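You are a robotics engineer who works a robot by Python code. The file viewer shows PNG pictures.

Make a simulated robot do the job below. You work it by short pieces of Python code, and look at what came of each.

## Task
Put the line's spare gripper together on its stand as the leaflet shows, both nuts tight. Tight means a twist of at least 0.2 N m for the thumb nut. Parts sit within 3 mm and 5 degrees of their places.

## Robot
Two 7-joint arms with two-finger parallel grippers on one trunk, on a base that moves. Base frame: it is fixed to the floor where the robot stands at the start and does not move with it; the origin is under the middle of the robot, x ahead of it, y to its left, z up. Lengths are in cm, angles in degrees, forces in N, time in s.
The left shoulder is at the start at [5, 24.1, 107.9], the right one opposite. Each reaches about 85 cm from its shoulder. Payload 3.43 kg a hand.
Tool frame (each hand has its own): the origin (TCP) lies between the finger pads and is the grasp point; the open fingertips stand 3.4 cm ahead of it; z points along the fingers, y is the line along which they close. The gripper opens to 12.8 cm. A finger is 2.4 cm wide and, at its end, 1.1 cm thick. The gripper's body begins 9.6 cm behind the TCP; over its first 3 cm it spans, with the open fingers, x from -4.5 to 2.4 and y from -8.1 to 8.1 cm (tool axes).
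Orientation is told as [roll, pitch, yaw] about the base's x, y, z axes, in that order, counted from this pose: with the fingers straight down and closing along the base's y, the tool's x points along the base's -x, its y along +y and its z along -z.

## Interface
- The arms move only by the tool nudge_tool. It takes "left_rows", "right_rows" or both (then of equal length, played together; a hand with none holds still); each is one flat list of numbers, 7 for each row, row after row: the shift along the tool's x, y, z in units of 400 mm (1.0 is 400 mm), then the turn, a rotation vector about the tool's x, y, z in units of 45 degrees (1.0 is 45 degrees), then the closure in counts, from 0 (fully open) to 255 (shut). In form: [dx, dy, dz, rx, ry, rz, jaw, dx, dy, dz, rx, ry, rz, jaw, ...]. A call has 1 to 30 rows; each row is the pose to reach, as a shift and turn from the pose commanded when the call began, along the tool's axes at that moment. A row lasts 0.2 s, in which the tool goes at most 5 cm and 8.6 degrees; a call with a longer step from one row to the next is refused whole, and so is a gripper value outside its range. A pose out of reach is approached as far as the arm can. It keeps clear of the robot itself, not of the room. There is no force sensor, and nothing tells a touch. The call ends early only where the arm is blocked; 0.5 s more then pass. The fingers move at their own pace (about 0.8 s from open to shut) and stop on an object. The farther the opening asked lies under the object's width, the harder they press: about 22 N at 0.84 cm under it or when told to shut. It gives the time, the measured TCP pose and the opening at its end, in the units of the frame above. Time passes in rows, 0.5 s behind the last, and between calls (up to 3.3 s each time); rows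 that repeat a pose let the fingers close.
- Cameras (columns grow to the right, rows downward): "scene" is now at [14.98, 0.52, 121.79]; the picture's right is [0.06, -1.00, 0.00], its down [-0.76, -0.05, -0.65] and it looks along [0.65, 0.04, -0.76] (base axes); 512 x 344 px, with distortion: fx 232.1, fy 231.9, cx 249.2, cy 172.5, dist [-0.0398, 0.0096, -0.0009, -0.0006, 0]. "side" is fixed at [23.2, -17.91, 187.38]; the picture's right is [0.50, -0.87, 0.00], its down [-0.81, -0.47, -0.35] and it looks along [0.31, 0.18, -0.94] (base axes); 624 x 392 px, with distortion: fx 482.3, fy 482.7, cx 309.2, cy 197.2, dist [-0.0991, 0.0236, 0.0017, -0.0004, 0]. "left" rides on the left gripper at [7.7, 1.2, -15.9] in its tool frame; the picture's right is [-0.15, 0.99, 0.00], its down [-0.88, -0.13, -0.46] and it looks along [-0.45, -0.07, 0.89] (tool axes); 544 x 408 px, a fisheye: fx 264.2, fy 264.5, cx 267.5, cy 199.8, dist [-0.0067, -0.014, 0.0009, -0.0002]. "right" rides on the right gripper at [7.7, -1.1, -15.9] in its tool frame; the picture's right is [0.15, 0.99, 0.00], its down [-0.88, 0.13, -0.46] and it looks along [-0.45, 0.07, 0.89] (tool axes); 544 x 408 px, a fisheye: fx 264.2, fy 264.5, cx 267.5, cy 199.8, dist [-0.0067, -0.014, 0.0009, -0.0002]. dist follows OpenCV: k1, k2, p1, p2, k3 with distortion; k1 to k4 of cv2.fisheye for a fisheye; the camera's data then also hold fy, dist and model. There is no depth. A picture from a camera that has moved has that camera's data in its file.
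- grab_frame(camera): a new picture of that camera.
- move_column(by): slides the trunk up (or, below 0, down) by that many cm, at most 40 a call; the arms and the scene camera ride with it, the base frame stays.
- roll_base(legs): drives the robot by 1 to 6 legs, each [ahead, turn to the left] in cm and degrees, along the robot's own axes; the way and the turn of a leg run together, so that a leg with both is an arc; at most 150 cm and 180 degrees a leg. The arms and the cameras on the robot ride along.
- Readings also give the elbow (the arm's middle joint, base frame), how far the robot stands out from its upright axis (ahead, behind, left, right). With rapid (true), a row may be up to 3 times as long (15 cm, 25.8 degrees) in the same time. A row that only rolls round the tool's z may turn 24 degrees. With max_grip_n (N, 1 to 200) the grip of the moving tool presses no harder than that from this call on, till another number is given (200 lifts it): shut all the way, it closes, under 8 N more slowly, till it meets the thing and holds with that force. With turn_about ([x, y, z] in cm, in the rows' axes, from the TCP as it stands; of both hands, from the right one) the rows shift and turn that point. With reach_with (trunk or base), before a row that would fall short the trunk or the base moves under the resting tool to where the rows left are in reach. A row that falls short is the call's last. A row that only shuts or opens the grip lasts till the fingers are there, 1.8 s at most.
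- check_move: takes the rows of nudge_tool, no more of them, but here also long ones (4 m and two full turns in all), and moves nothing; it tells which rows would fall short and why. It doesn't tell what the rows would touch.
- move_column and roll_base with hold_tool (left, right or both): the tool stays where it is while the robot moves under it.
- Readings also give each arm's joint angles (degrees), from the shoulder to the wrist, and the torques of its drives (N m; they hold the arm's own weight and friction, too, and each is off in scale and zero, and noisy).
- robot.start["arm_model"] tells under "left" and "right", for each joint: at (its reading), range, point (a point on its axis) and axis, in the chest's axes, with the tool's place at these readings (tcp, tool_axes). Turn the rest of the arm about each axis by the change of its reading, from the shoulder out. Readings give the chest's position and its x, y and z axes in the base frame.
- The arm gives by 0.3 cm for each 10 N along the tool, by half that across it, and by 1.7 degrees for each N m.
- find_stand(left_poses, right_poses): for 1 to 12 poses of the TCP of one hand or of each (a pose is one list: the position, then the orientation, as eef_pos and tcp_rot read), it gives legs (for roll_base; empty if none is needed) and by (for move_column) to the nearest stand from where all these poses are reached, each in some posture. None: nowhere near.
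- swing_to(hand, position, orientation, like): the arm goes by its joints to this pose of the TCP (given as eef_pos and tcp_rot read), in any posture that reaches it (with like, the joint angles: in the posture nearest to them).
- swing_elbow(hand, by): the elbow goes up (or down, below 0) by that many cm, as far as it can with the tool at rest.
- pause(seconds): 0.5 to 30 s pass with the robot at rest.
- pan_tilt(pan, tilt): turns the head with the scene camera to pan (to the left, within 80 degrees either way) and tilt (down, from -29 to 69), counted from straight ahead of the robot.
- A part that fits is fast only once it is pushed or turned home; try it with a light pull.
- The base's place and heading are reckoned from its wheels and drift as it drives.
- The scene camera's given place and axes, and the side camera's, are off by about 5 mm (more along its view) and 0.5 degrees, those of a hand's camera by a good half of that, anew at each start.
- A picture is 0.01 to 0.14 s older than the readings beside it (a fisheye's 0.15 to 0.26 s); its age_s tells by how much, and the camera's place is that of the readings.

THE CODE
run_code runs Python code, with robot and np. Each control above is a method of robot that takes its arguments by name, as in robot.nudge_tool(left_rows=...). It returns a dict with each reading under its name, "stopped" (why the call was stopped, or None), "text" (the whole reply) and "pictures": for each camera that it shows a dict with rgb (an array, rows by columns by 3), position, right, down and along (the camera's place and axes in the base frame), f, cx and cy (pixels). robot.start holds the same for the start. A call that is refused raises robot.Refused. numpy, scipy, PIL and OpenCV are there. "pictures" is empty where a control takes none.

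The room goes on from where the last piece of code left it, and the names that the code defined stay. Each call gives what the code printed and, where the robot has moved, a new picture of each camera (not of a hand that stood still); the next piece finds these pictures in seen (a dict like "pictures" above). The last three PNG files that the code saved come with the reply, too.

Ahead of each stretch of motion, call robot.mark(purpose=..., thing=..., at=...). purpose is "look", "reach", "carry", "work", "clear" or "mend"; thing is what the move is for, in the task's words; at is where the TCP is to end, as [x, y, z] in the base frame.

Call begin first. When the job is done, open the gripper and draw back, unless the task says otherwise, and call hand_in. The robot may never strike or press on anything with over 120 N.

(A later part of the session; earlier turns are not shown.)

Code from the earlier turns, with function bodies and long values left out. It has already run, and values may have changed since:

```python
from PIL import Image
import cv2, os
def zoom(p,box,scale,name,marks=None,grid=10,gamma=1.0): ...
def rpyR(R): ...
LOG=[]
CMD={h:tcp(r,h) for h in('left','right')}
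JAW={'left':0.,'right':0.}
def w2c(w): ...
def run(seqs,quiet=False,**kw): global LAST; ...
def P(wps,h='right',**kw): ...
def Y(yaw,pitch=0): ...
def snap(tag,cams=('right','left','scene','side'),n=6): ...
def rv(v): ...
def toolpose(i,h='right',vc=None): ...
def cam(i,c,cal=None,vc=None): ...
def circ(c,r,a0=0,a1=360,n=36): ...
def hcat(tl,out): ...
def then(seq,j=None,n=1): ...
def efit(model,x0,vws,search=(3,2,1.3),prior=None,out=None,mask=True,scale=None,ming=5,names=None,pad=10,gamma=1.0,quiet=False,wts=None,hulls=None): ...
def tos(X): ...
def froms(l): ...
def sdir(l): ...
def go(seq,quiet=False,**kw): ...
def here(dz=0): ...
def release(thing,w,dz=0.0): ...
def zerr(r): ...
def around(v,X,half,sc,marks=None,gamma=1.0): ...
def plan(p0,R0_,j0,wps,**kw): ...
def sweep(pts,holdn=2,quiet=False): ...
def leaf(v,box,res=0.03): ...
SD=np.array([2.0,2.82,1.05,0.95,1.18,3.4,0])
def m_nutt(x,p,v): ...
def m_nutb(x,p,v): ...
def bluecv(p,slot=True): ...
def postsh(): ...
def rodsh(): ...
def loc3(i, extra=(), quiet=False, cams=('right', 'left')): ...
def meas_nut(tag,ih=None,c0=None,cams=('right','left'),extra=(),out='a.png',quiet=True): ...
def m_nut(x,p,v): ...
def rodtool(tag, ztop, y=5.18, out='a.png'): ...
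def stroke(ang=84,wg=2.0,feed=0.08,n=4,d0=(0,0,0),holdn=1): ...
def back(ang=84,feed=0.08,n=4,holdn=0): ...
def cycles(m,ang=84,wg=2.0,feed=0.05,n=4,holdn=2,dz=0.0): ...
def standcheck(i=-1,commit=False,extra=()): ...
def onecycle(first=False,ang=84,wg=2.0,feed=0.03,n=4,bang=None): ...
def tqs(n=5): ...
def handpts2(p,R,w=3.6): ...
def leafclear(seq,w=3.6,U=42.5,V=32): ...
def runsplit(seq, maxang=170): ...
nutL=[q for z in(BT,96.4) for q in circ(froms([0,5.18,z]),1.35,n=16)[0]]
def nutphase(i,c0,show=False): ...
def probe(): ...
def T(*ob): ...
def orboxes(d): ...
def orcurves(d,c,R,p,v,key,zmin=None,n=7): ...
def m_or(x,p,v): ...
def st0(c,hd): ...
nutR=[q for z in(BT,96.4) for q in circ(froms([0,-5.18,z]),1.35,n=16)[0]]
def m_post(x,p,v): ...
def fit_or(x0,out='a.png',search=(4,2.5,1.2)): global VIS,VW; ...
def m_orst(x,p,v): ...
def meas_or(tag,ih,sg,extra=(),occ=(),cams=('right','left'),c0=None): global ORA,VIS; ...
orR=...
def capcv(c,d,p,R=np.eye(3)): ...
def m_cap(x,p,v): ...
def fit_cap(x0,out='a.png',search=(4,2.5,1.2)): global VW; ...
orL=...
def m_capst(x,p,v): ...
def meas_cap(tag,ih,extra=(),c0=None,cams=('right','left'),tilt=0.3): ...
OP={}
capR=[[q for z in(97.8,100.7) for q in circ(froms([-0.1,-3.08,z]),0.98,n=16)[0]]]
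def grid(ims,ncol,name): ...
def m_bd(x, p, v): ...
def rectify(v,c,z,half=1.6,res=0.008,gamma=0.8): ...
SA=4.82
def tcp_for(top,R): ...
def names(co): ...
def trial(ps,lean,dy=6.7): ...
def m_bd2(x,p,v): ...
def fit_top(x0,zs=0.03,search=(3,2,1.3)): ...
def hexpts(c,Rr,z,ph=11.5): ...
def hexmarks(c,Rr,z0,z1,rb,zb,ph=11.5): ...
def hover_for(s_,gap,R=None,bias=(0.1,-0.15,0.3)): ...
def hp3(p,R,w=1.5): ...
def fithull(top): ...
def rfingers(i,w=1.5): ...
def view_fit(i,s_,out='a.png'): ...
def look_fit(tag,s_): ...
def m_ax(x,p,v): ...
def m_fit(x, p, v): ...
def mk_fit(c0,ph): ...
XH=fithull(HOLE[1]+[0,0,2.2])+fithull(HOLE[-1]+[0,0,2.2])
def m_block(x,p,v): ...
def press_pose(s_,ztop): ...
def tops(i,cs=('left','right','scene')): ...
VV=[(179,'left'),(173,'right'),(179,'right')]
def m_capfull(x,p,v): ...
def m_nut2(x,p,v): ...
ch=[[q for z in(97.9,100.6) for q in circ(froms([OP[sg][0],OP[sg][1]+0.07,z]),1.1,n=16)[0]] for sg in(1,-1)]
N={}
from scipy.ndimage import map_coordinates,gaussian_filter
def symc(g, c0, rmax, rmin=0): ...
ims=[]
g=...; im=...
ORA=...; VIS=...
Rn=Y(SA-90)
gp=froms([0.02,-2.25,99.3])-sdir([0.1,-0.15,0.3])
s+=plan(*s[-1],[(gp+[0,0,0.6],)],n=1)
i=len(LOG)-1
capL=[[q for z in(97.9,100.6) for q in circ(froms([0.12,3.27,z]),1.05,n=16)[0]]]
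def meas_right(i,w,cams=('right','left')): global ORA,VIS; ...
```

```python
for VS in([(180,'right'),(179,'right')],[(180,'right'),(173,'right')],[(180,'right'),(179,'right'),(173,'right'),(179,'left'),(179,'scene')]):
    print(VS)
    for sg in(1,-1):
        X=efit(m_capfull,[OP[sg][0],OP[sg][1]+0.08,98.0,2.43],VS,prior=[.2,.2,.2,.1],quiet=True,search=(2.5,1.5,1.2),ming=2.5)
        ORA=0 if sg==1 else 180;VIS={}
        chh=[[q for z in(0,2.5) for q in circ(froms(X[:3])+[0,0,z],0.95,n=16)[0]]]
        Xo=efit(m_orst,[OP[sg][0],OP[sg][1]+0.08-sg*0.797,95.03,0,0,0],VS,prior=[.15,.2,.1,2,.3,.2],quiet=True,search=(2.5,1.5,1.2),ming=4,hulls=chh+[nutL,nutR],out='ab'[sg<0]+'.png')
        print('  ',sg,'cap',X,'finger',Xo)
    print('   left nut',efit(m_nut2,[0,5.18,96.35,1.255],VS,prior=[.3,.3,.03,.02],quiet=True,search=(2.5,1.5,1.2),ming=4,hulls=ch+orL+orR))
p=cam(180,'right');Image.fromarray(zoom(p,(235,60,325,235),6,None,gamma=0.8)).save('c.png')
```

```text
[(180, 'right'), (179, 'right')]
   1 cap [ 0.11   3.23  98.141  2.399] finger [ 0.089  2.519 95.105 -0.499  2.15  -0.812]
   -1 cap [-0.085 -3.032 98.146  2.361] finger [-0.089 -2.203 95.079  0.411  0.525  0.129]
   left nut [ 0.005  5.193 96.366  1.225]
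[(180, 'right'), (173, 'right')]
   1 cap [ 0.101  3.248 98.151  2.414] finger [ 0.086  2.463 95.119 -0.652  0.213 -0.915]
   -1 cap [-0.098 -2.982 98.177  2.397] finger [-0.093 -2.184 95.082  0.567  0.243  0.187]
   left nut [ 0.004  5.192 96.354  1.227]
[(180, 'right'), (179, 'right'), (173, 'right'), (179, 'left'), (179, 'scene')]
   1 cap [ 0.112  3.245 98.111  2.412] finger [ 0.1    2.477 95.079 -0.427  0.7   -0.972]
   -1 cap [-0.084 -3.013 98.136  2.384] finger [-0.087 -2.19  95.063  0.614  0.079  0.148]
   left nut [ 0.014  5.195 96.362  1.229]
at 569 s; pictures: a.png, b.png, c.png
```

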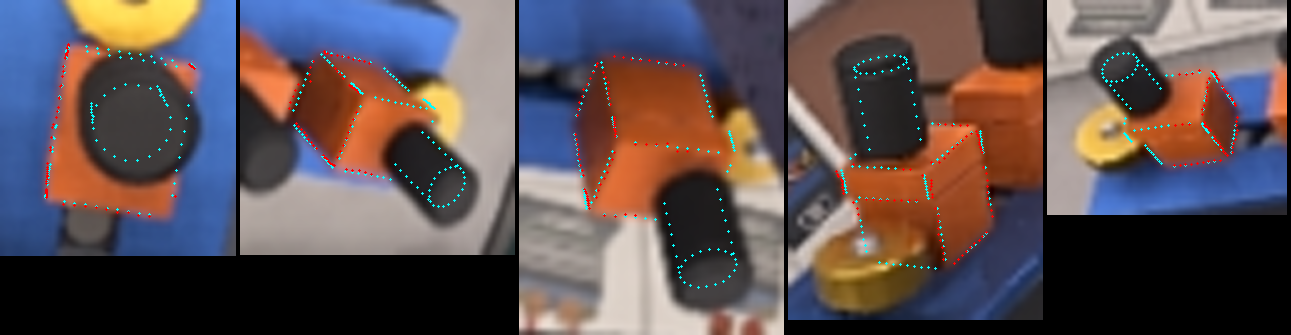

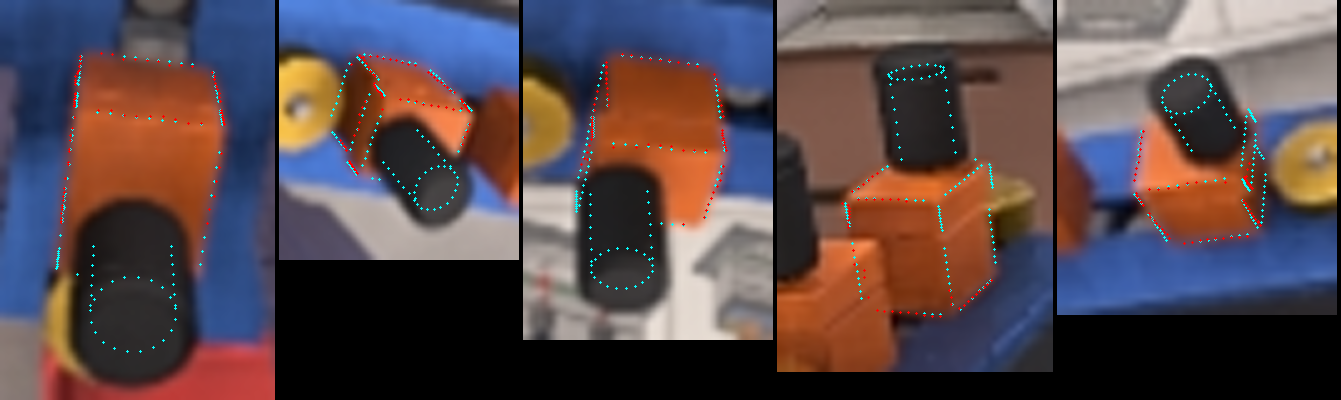

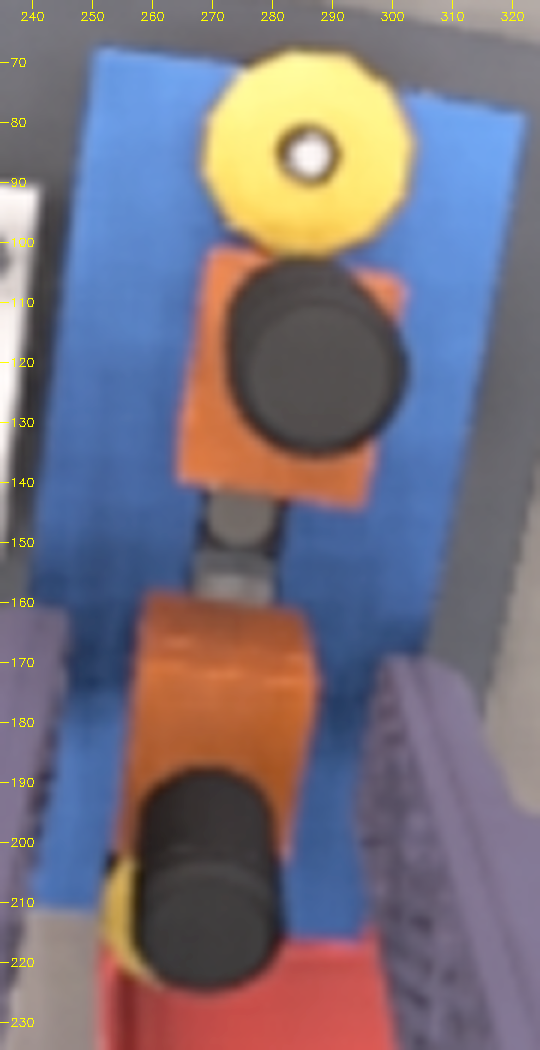

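```python
pc,Rc=CMD['right'];Rc2=rv([0,0,0.4])@Rc
s=[(pc+[0,0,-0.3],Rc2,JAW['right']),(pc+[0,0,-0.55],Rc2,JAW['right'])]
r=run({'right':then(then(s,n=1),j=255)});print(zerr(r))
snap('right finger gripped');i=len(LOG)-1
def meas_rf(i,w=2.15):
    global ORA,VIS
    loc3(i,XH+[nutL,nutR]+orL+orR+capR+capL+rfingers(i,w),cams=('right',))
    X=efit(m_capfull,[-0.08,-3.1,98.13,2.39],[(i,'right')],prior=[.2,.3,.005,.005],quiet=True,search=(3,2,1.2),ming=2.5,out='a.png',gamma=0.7,pad=30)
    tp,tR=toolpose(i);print('right cap',X,'tcp',tos(tp),rpyR(tR),'cmd',tos(LOG[i]['cmd'][0]));return X
meas_rf(180,4.0);X=meas_rf(i)
```

```text
right t=570.7 pos [45.02 20.12 99.28] rot [0.2, -0.2, -85.0] w 2.15 err [-0.039 -0.051  0.23 ] [-0.181 -0.217 -0.22 ] 
   q [101.5, 16.3, -96.6, 96.8, -79.5, 85.7, 13.0] tq [11.01, 0.23, 6.62, -1.26, 0.0, 0.0, 0.0] elb [52.73, -8.79, 124.87] chestz 119.12  
0.23000000000000398
log 181 right finger gripped
loc (180, 'right') [-0.03  -0.035  0.101  0.047 -0.043  0.067] n 92 rms 0.16
right cap [-0.087 -3.031 98.129  2.389] tcp [-0.105 -2.142 99.931] [  0.246  -0.154 -85.408] cmd [-0.08 -2.1  99.6 ]
loc (181, 'right') [ 0.066 -0.01   0.17   0.04  -0.032  0.139] n 92 rms 0.19
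right cap [-0.039 -3.068 98.13   2.39 ] tcp [-0.075 -2.08  99.361] [  0.218  -0.107 -84.937] cmd [-0.08 -2.1  99.05]
at 571 s; pictures: scene, right, side, a.png
```

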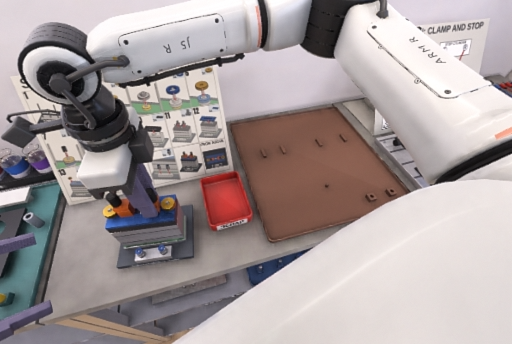

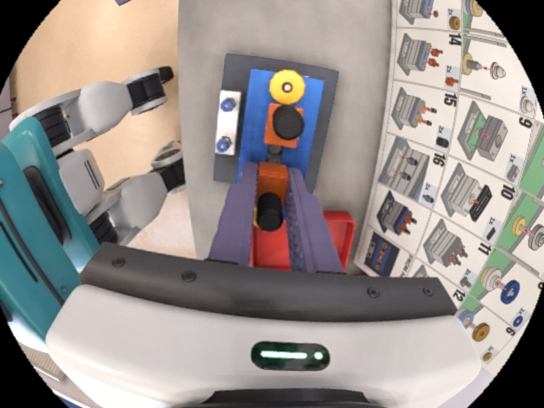

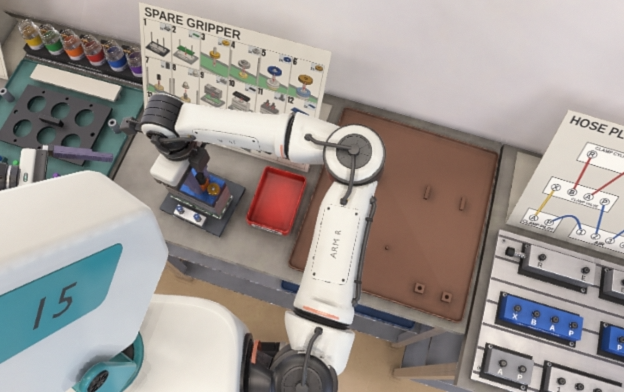

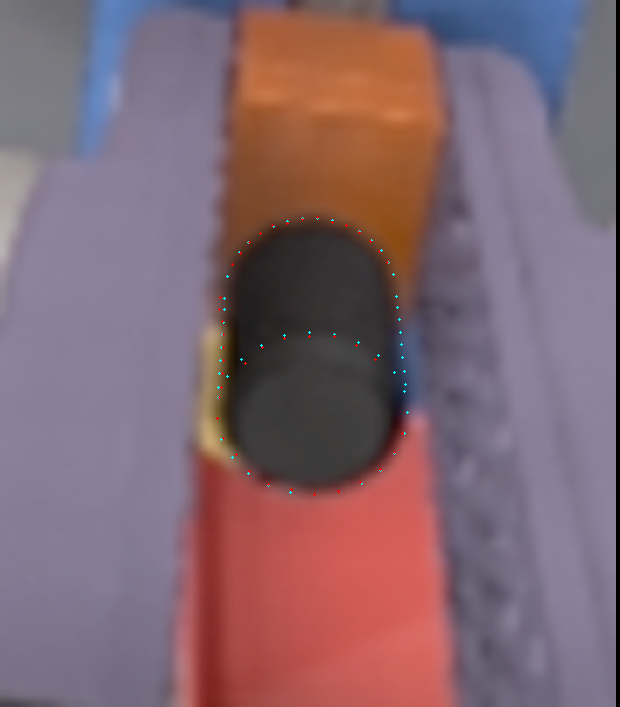

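```python
r=sweep([(0.02,-0.1,0),(0.03,-0.2,0)]);print(zerr(r))
snap('right finger slid');i=len(LOG)-1
X=meas_rf(i)
```

```text
right t=571.8 pos [45.07 19.96 99.32] rot [0.1, -0.1, -85.0] w 2.15 err [-0.035 -0.014  0.27 ] [-0.091 -0.109 -0.22 ] 
   q [101.5, 16.7, -96.5, 97.0, -79.5, 85.7, 12.8] tq [10.82, 0.85, 6.29, -1.46, -0.1, 0.24, 0.02] elb [52.28, -8.9, 125.02] chestz 119.12  
0.269999999999996
log 182 right finger slid
loc (182, 'right') [ 0.058  0.003  0.157  0.085 -0.1    0.192] n 93 rms 0.16
right cap [ 0.064 -3.236 98.13   2.391] tcp [ 0.032 -2.221 99.413] [  0.18   -0.088 -84.88 ] cmd [-0.05 -2.3  99.05]
at 572 s; pictures: scene, side, a.png
```

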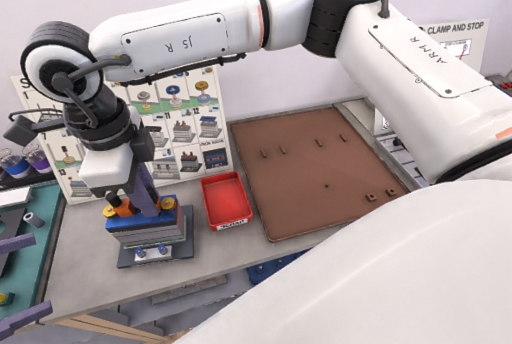

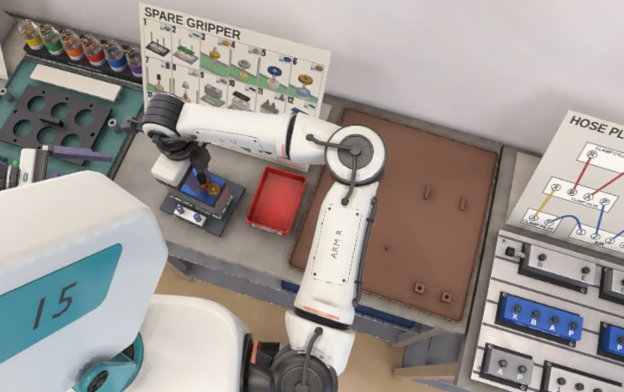

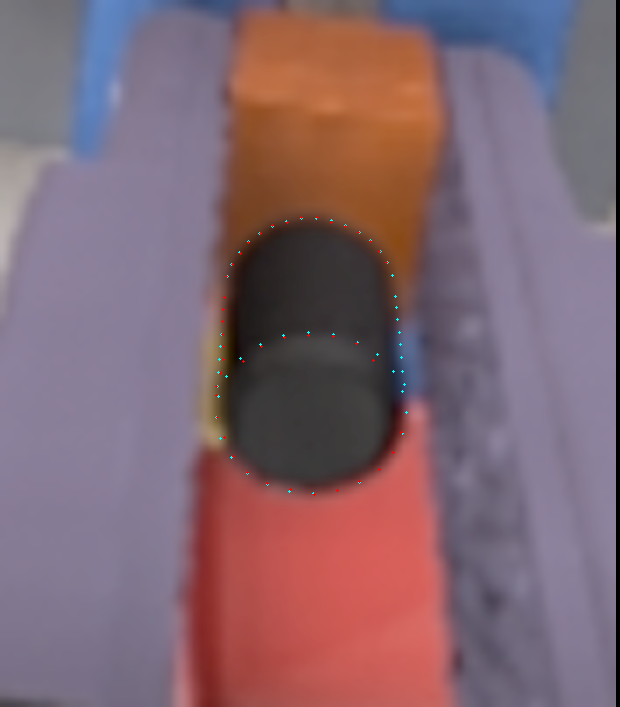

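```python
release("right finger",4.0)
tg=np.array([46.,7.,110.])
robot.mark(purpose="clear",thing="finished gripper",at=list(tg))
s=P([(here(8.0),),(tg,None,0)],blend=1.8)
print([(tos(q[0]).round(1).tolist(),int(q[2])) for q in s])
r=go(then(s,n=2))
snap('final 2',n=10);i=len(LOG)-1
allh2=XH+[nutL,nutR]+orL+orR+capR+capL
standcheck(i,extra=allh2);loc3(i,allh2);tops(i)
VS=[(i,'right'),(i,'left'),(i,'scene')]
for sg in(1,-1):
    X=efit(m_capfull,[0.05,sg*3.22,98.1,2.41],VS,prior=[.2,.2,.2,.05],quiet=True,search=(2.5,1.5,1.2),ming=2.5)
    ORA=0 if sg==1 else 180;VIS={}
    chh=[[q for z in(0,2.5) for q in circ(froms(X[:3])+[0,0,z],0.95,n=16)[0]]]
    Xo=efit(m_orst,[0.05,sg*2.42,95.05,0,0,0],VS,prior=[.15,.2,.1,2,.3,.2],quiet=True,search=(2.5,1.5,1.2),ming=4,hulls=chh+[nutL,nutR])
    print('  ',sg,'cap',X,'finger',Xo)
    print('   nut',efit(m_nut2,[0,sg*5.18,96.35,1.245],VS,prior=[.3,.3,.2,.02],quiet=True,search=(2.5,1.5,1.2),ming=4,hulls=ch+orL+orR))
hcat([around((i,'left'),froms([-2,0,92]),75,5,gamma=0.8),around((i,'right'),froms([-2,0,92]),75,5,gamma=0.8)],'a.png')
hcat([cv2.resize(LOG[j]['side']['rgb'],None,fx=1.2,fy=1.2,interpolation=cv2.INTER_CUBIC) for j in(0,i)],'b.png')
```

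```text
[([-0.0, -2.3, 100.3], 175), ([-0.0, -2.3, 102.8], 175), ([-0.1, -2.5, 106.1], 175), ([-0.1, -4.9, 107.6], 175), ([-0.1, -8.3, 108.4], 0), ([-0.2, -11.6, 109.2], 0), ([-0.2, -14.1, 109.7], 0), ([-0.2, -15.3, 110.0], 0)]
right t=574.6 pos [ 45.95   6.74 110.27] rot [0.3, 0.3, -85.0] w 12.8 err [-0.05 -0.26  0.27] [ 0.326 -0.272 -0.221] 
   q [112.6, 40.4, -87.3, 115.2, -67.1, 97.8, 10.2] tq [8.92, -1.46, 5.52, -2.15, 0.06, 0.12, 0.01] elb [51.91, -22.68, 128.78] chestz 119.37  
log 183 final 2
stand [44.947 22.267  4.929] change [-0.015 -0.003  0.106]
loc (183, 'right') [ 0.008 -0.153  0.03   0.613  0.044  0.091] n 86 rms 0.21
loc (183, 'left') [ 0.013 -0.072 -0.056 -0.024 -0.016  0.042] n 42 rms 0.20
left 1 [-0.356 -0.037] => dz 0.010
left -1 [-0.362  0.398] => dz -0.064
Traceback (most recent call last):
  File "code254", line 9, in <module>
    standcheck(i,extra=allh2);loc3(i,allh2);tops(i)
                                            ~~~~^^^
  File "code241", line 19, in tops
    ce=np.array([(w*uu).sum(),(w*vv).sum()])/w.sum();d=proj(p,HOLE[s_]+[0,0,3.05])-uv
                  ~^~~
ValueError: operands could not be broadcast together with shapes (0,19) (19,19)
at 575 s; pictures: scene, right, side
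```

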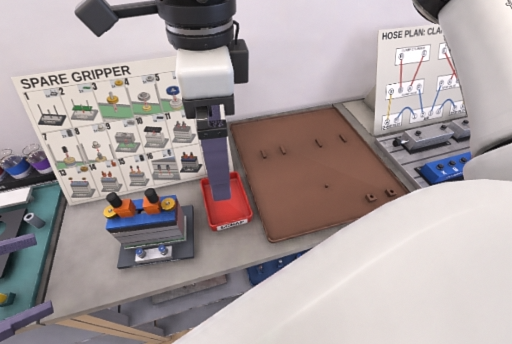

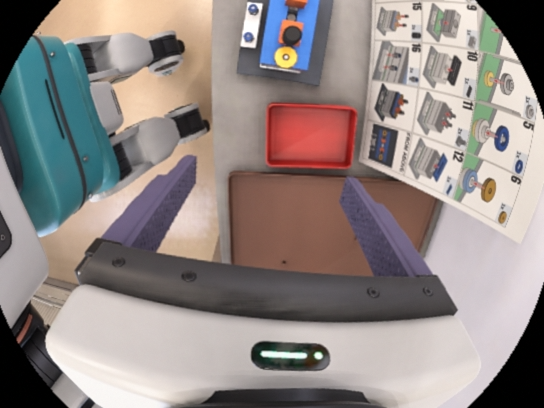

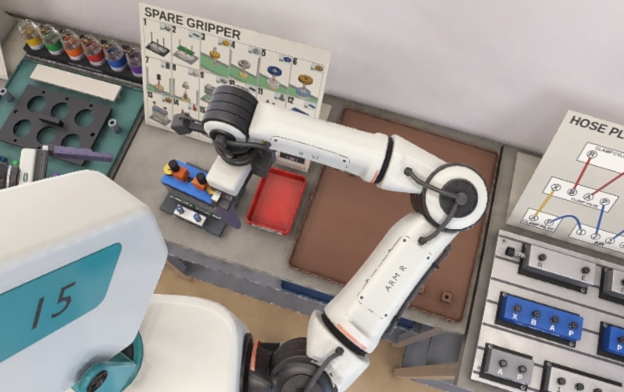

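```python
tops(i,('left','scene'))
for sg,VS in((1,[(i,'left'),(i,'scene'),(182,'right')]),(-1,[(i,'right'),(i,'left'),(i,'scene')])):
    X=efit(m_capfull,[0.05,sg*3.22,98.1,2.41],VS,prior=[.2,.2,.2,.05],quiet=True,search=(2.5,1.5,1.2),ming=2.5,out='c.png',gamma=0.8)
    ORA=0 if sg==1 else 180;VIS={}
    chh=[[q for z in(0,2.5) for q in circ(froms(X[:3])+[0,0,z],0.95,n=16)[0]]]
    Xo=efit(m_orst,[0.05,sg*2.42,95.05,0,0,0],VS,prior=[.15,.2,.1,2,.3,.2],quiet=True,search=(2.5,1.5,1.2),ming=4,hulls=chh+[nutL,nutR])
    print('  ',sg,'cap',X,'finger',Xo)
    print('   nut',efit(m_nut2,[0,sg*5.18,96.35,1.245],VS,prior=[.3,.3,.2,.02],quiet=True,search=(2.5,1.5,1.2),ming=4,hulls=ch+orL+orR))
hcat([around((i,'left'),froms([-2,0,92]),75,5,gamma=0.8),around((i,'scene'),froms([-2,0,92]),53,7,gamma=0.9)],'a.png')
hcat([cv2.resize(LOG[j]['side']['rgb'],None,fx=1.2,fy=1.2,interpolation=cv2.INTER_CUBIC) for j in(0,i)],'b.png')
```

```text
left 1 [-0.356 -0.037] => dz 0.010
left -1 [-0.362  0.398] => dz -0.064
scene 1 [-0.322  0.09 ] => dz 0.059
scene -1 [-0.021  0.176] => dz -0.051
   1 cap [ 0.119  3.215 98.086  2.417] finger [ 0.091  2.459 95.068 -0.578  0.801 -0.693]
   nut [ 0.022  5.18  96.352  1.232]
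   -1 cap [ 0.078 -3.18  97.972  2.486] finger [ 0.022 -2.511 95.062 -1.517  2.582  0.106]
   nut [-0.01  -5.211 96.306  1.23 ]
at 575 s; pictures: c.png, a.png, b.png
```

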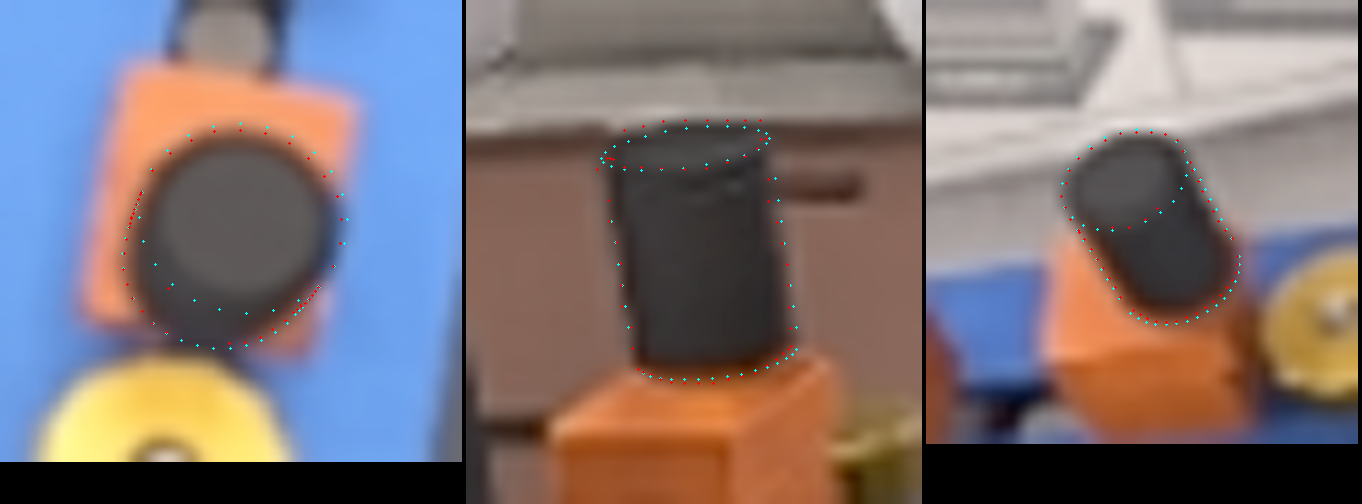

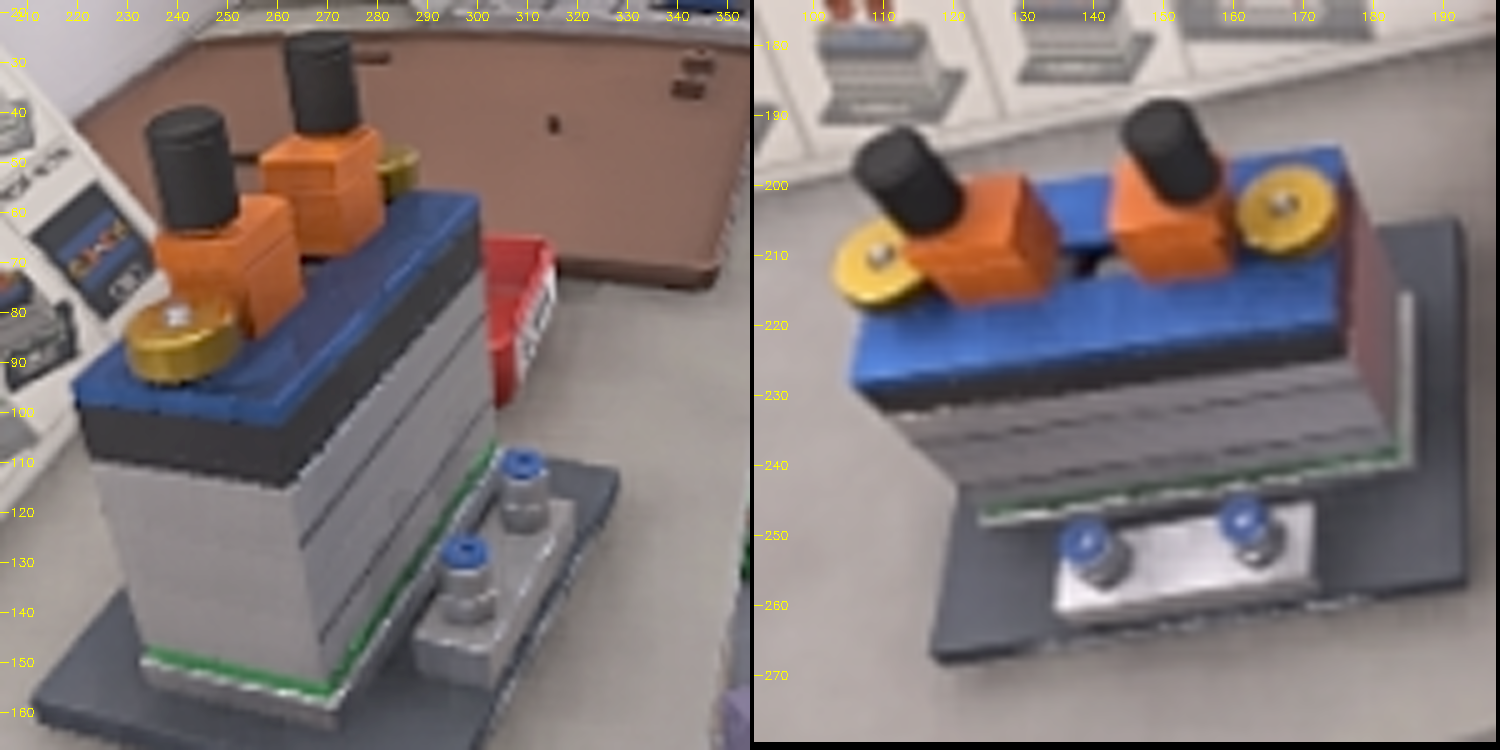

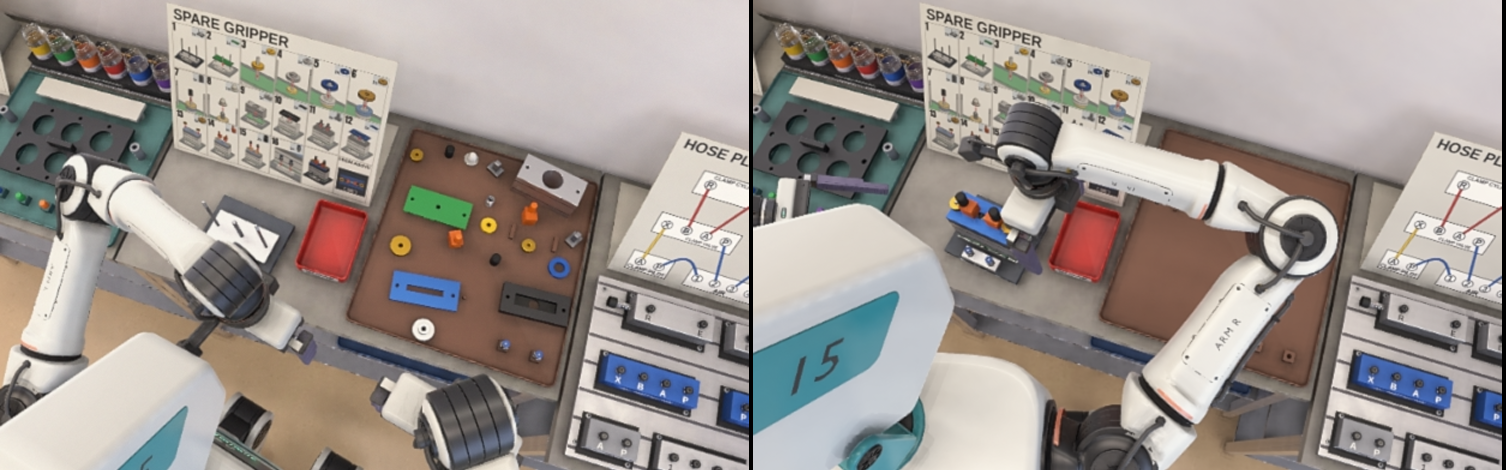

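Request:
hand_in()

```text
Handed in.
```

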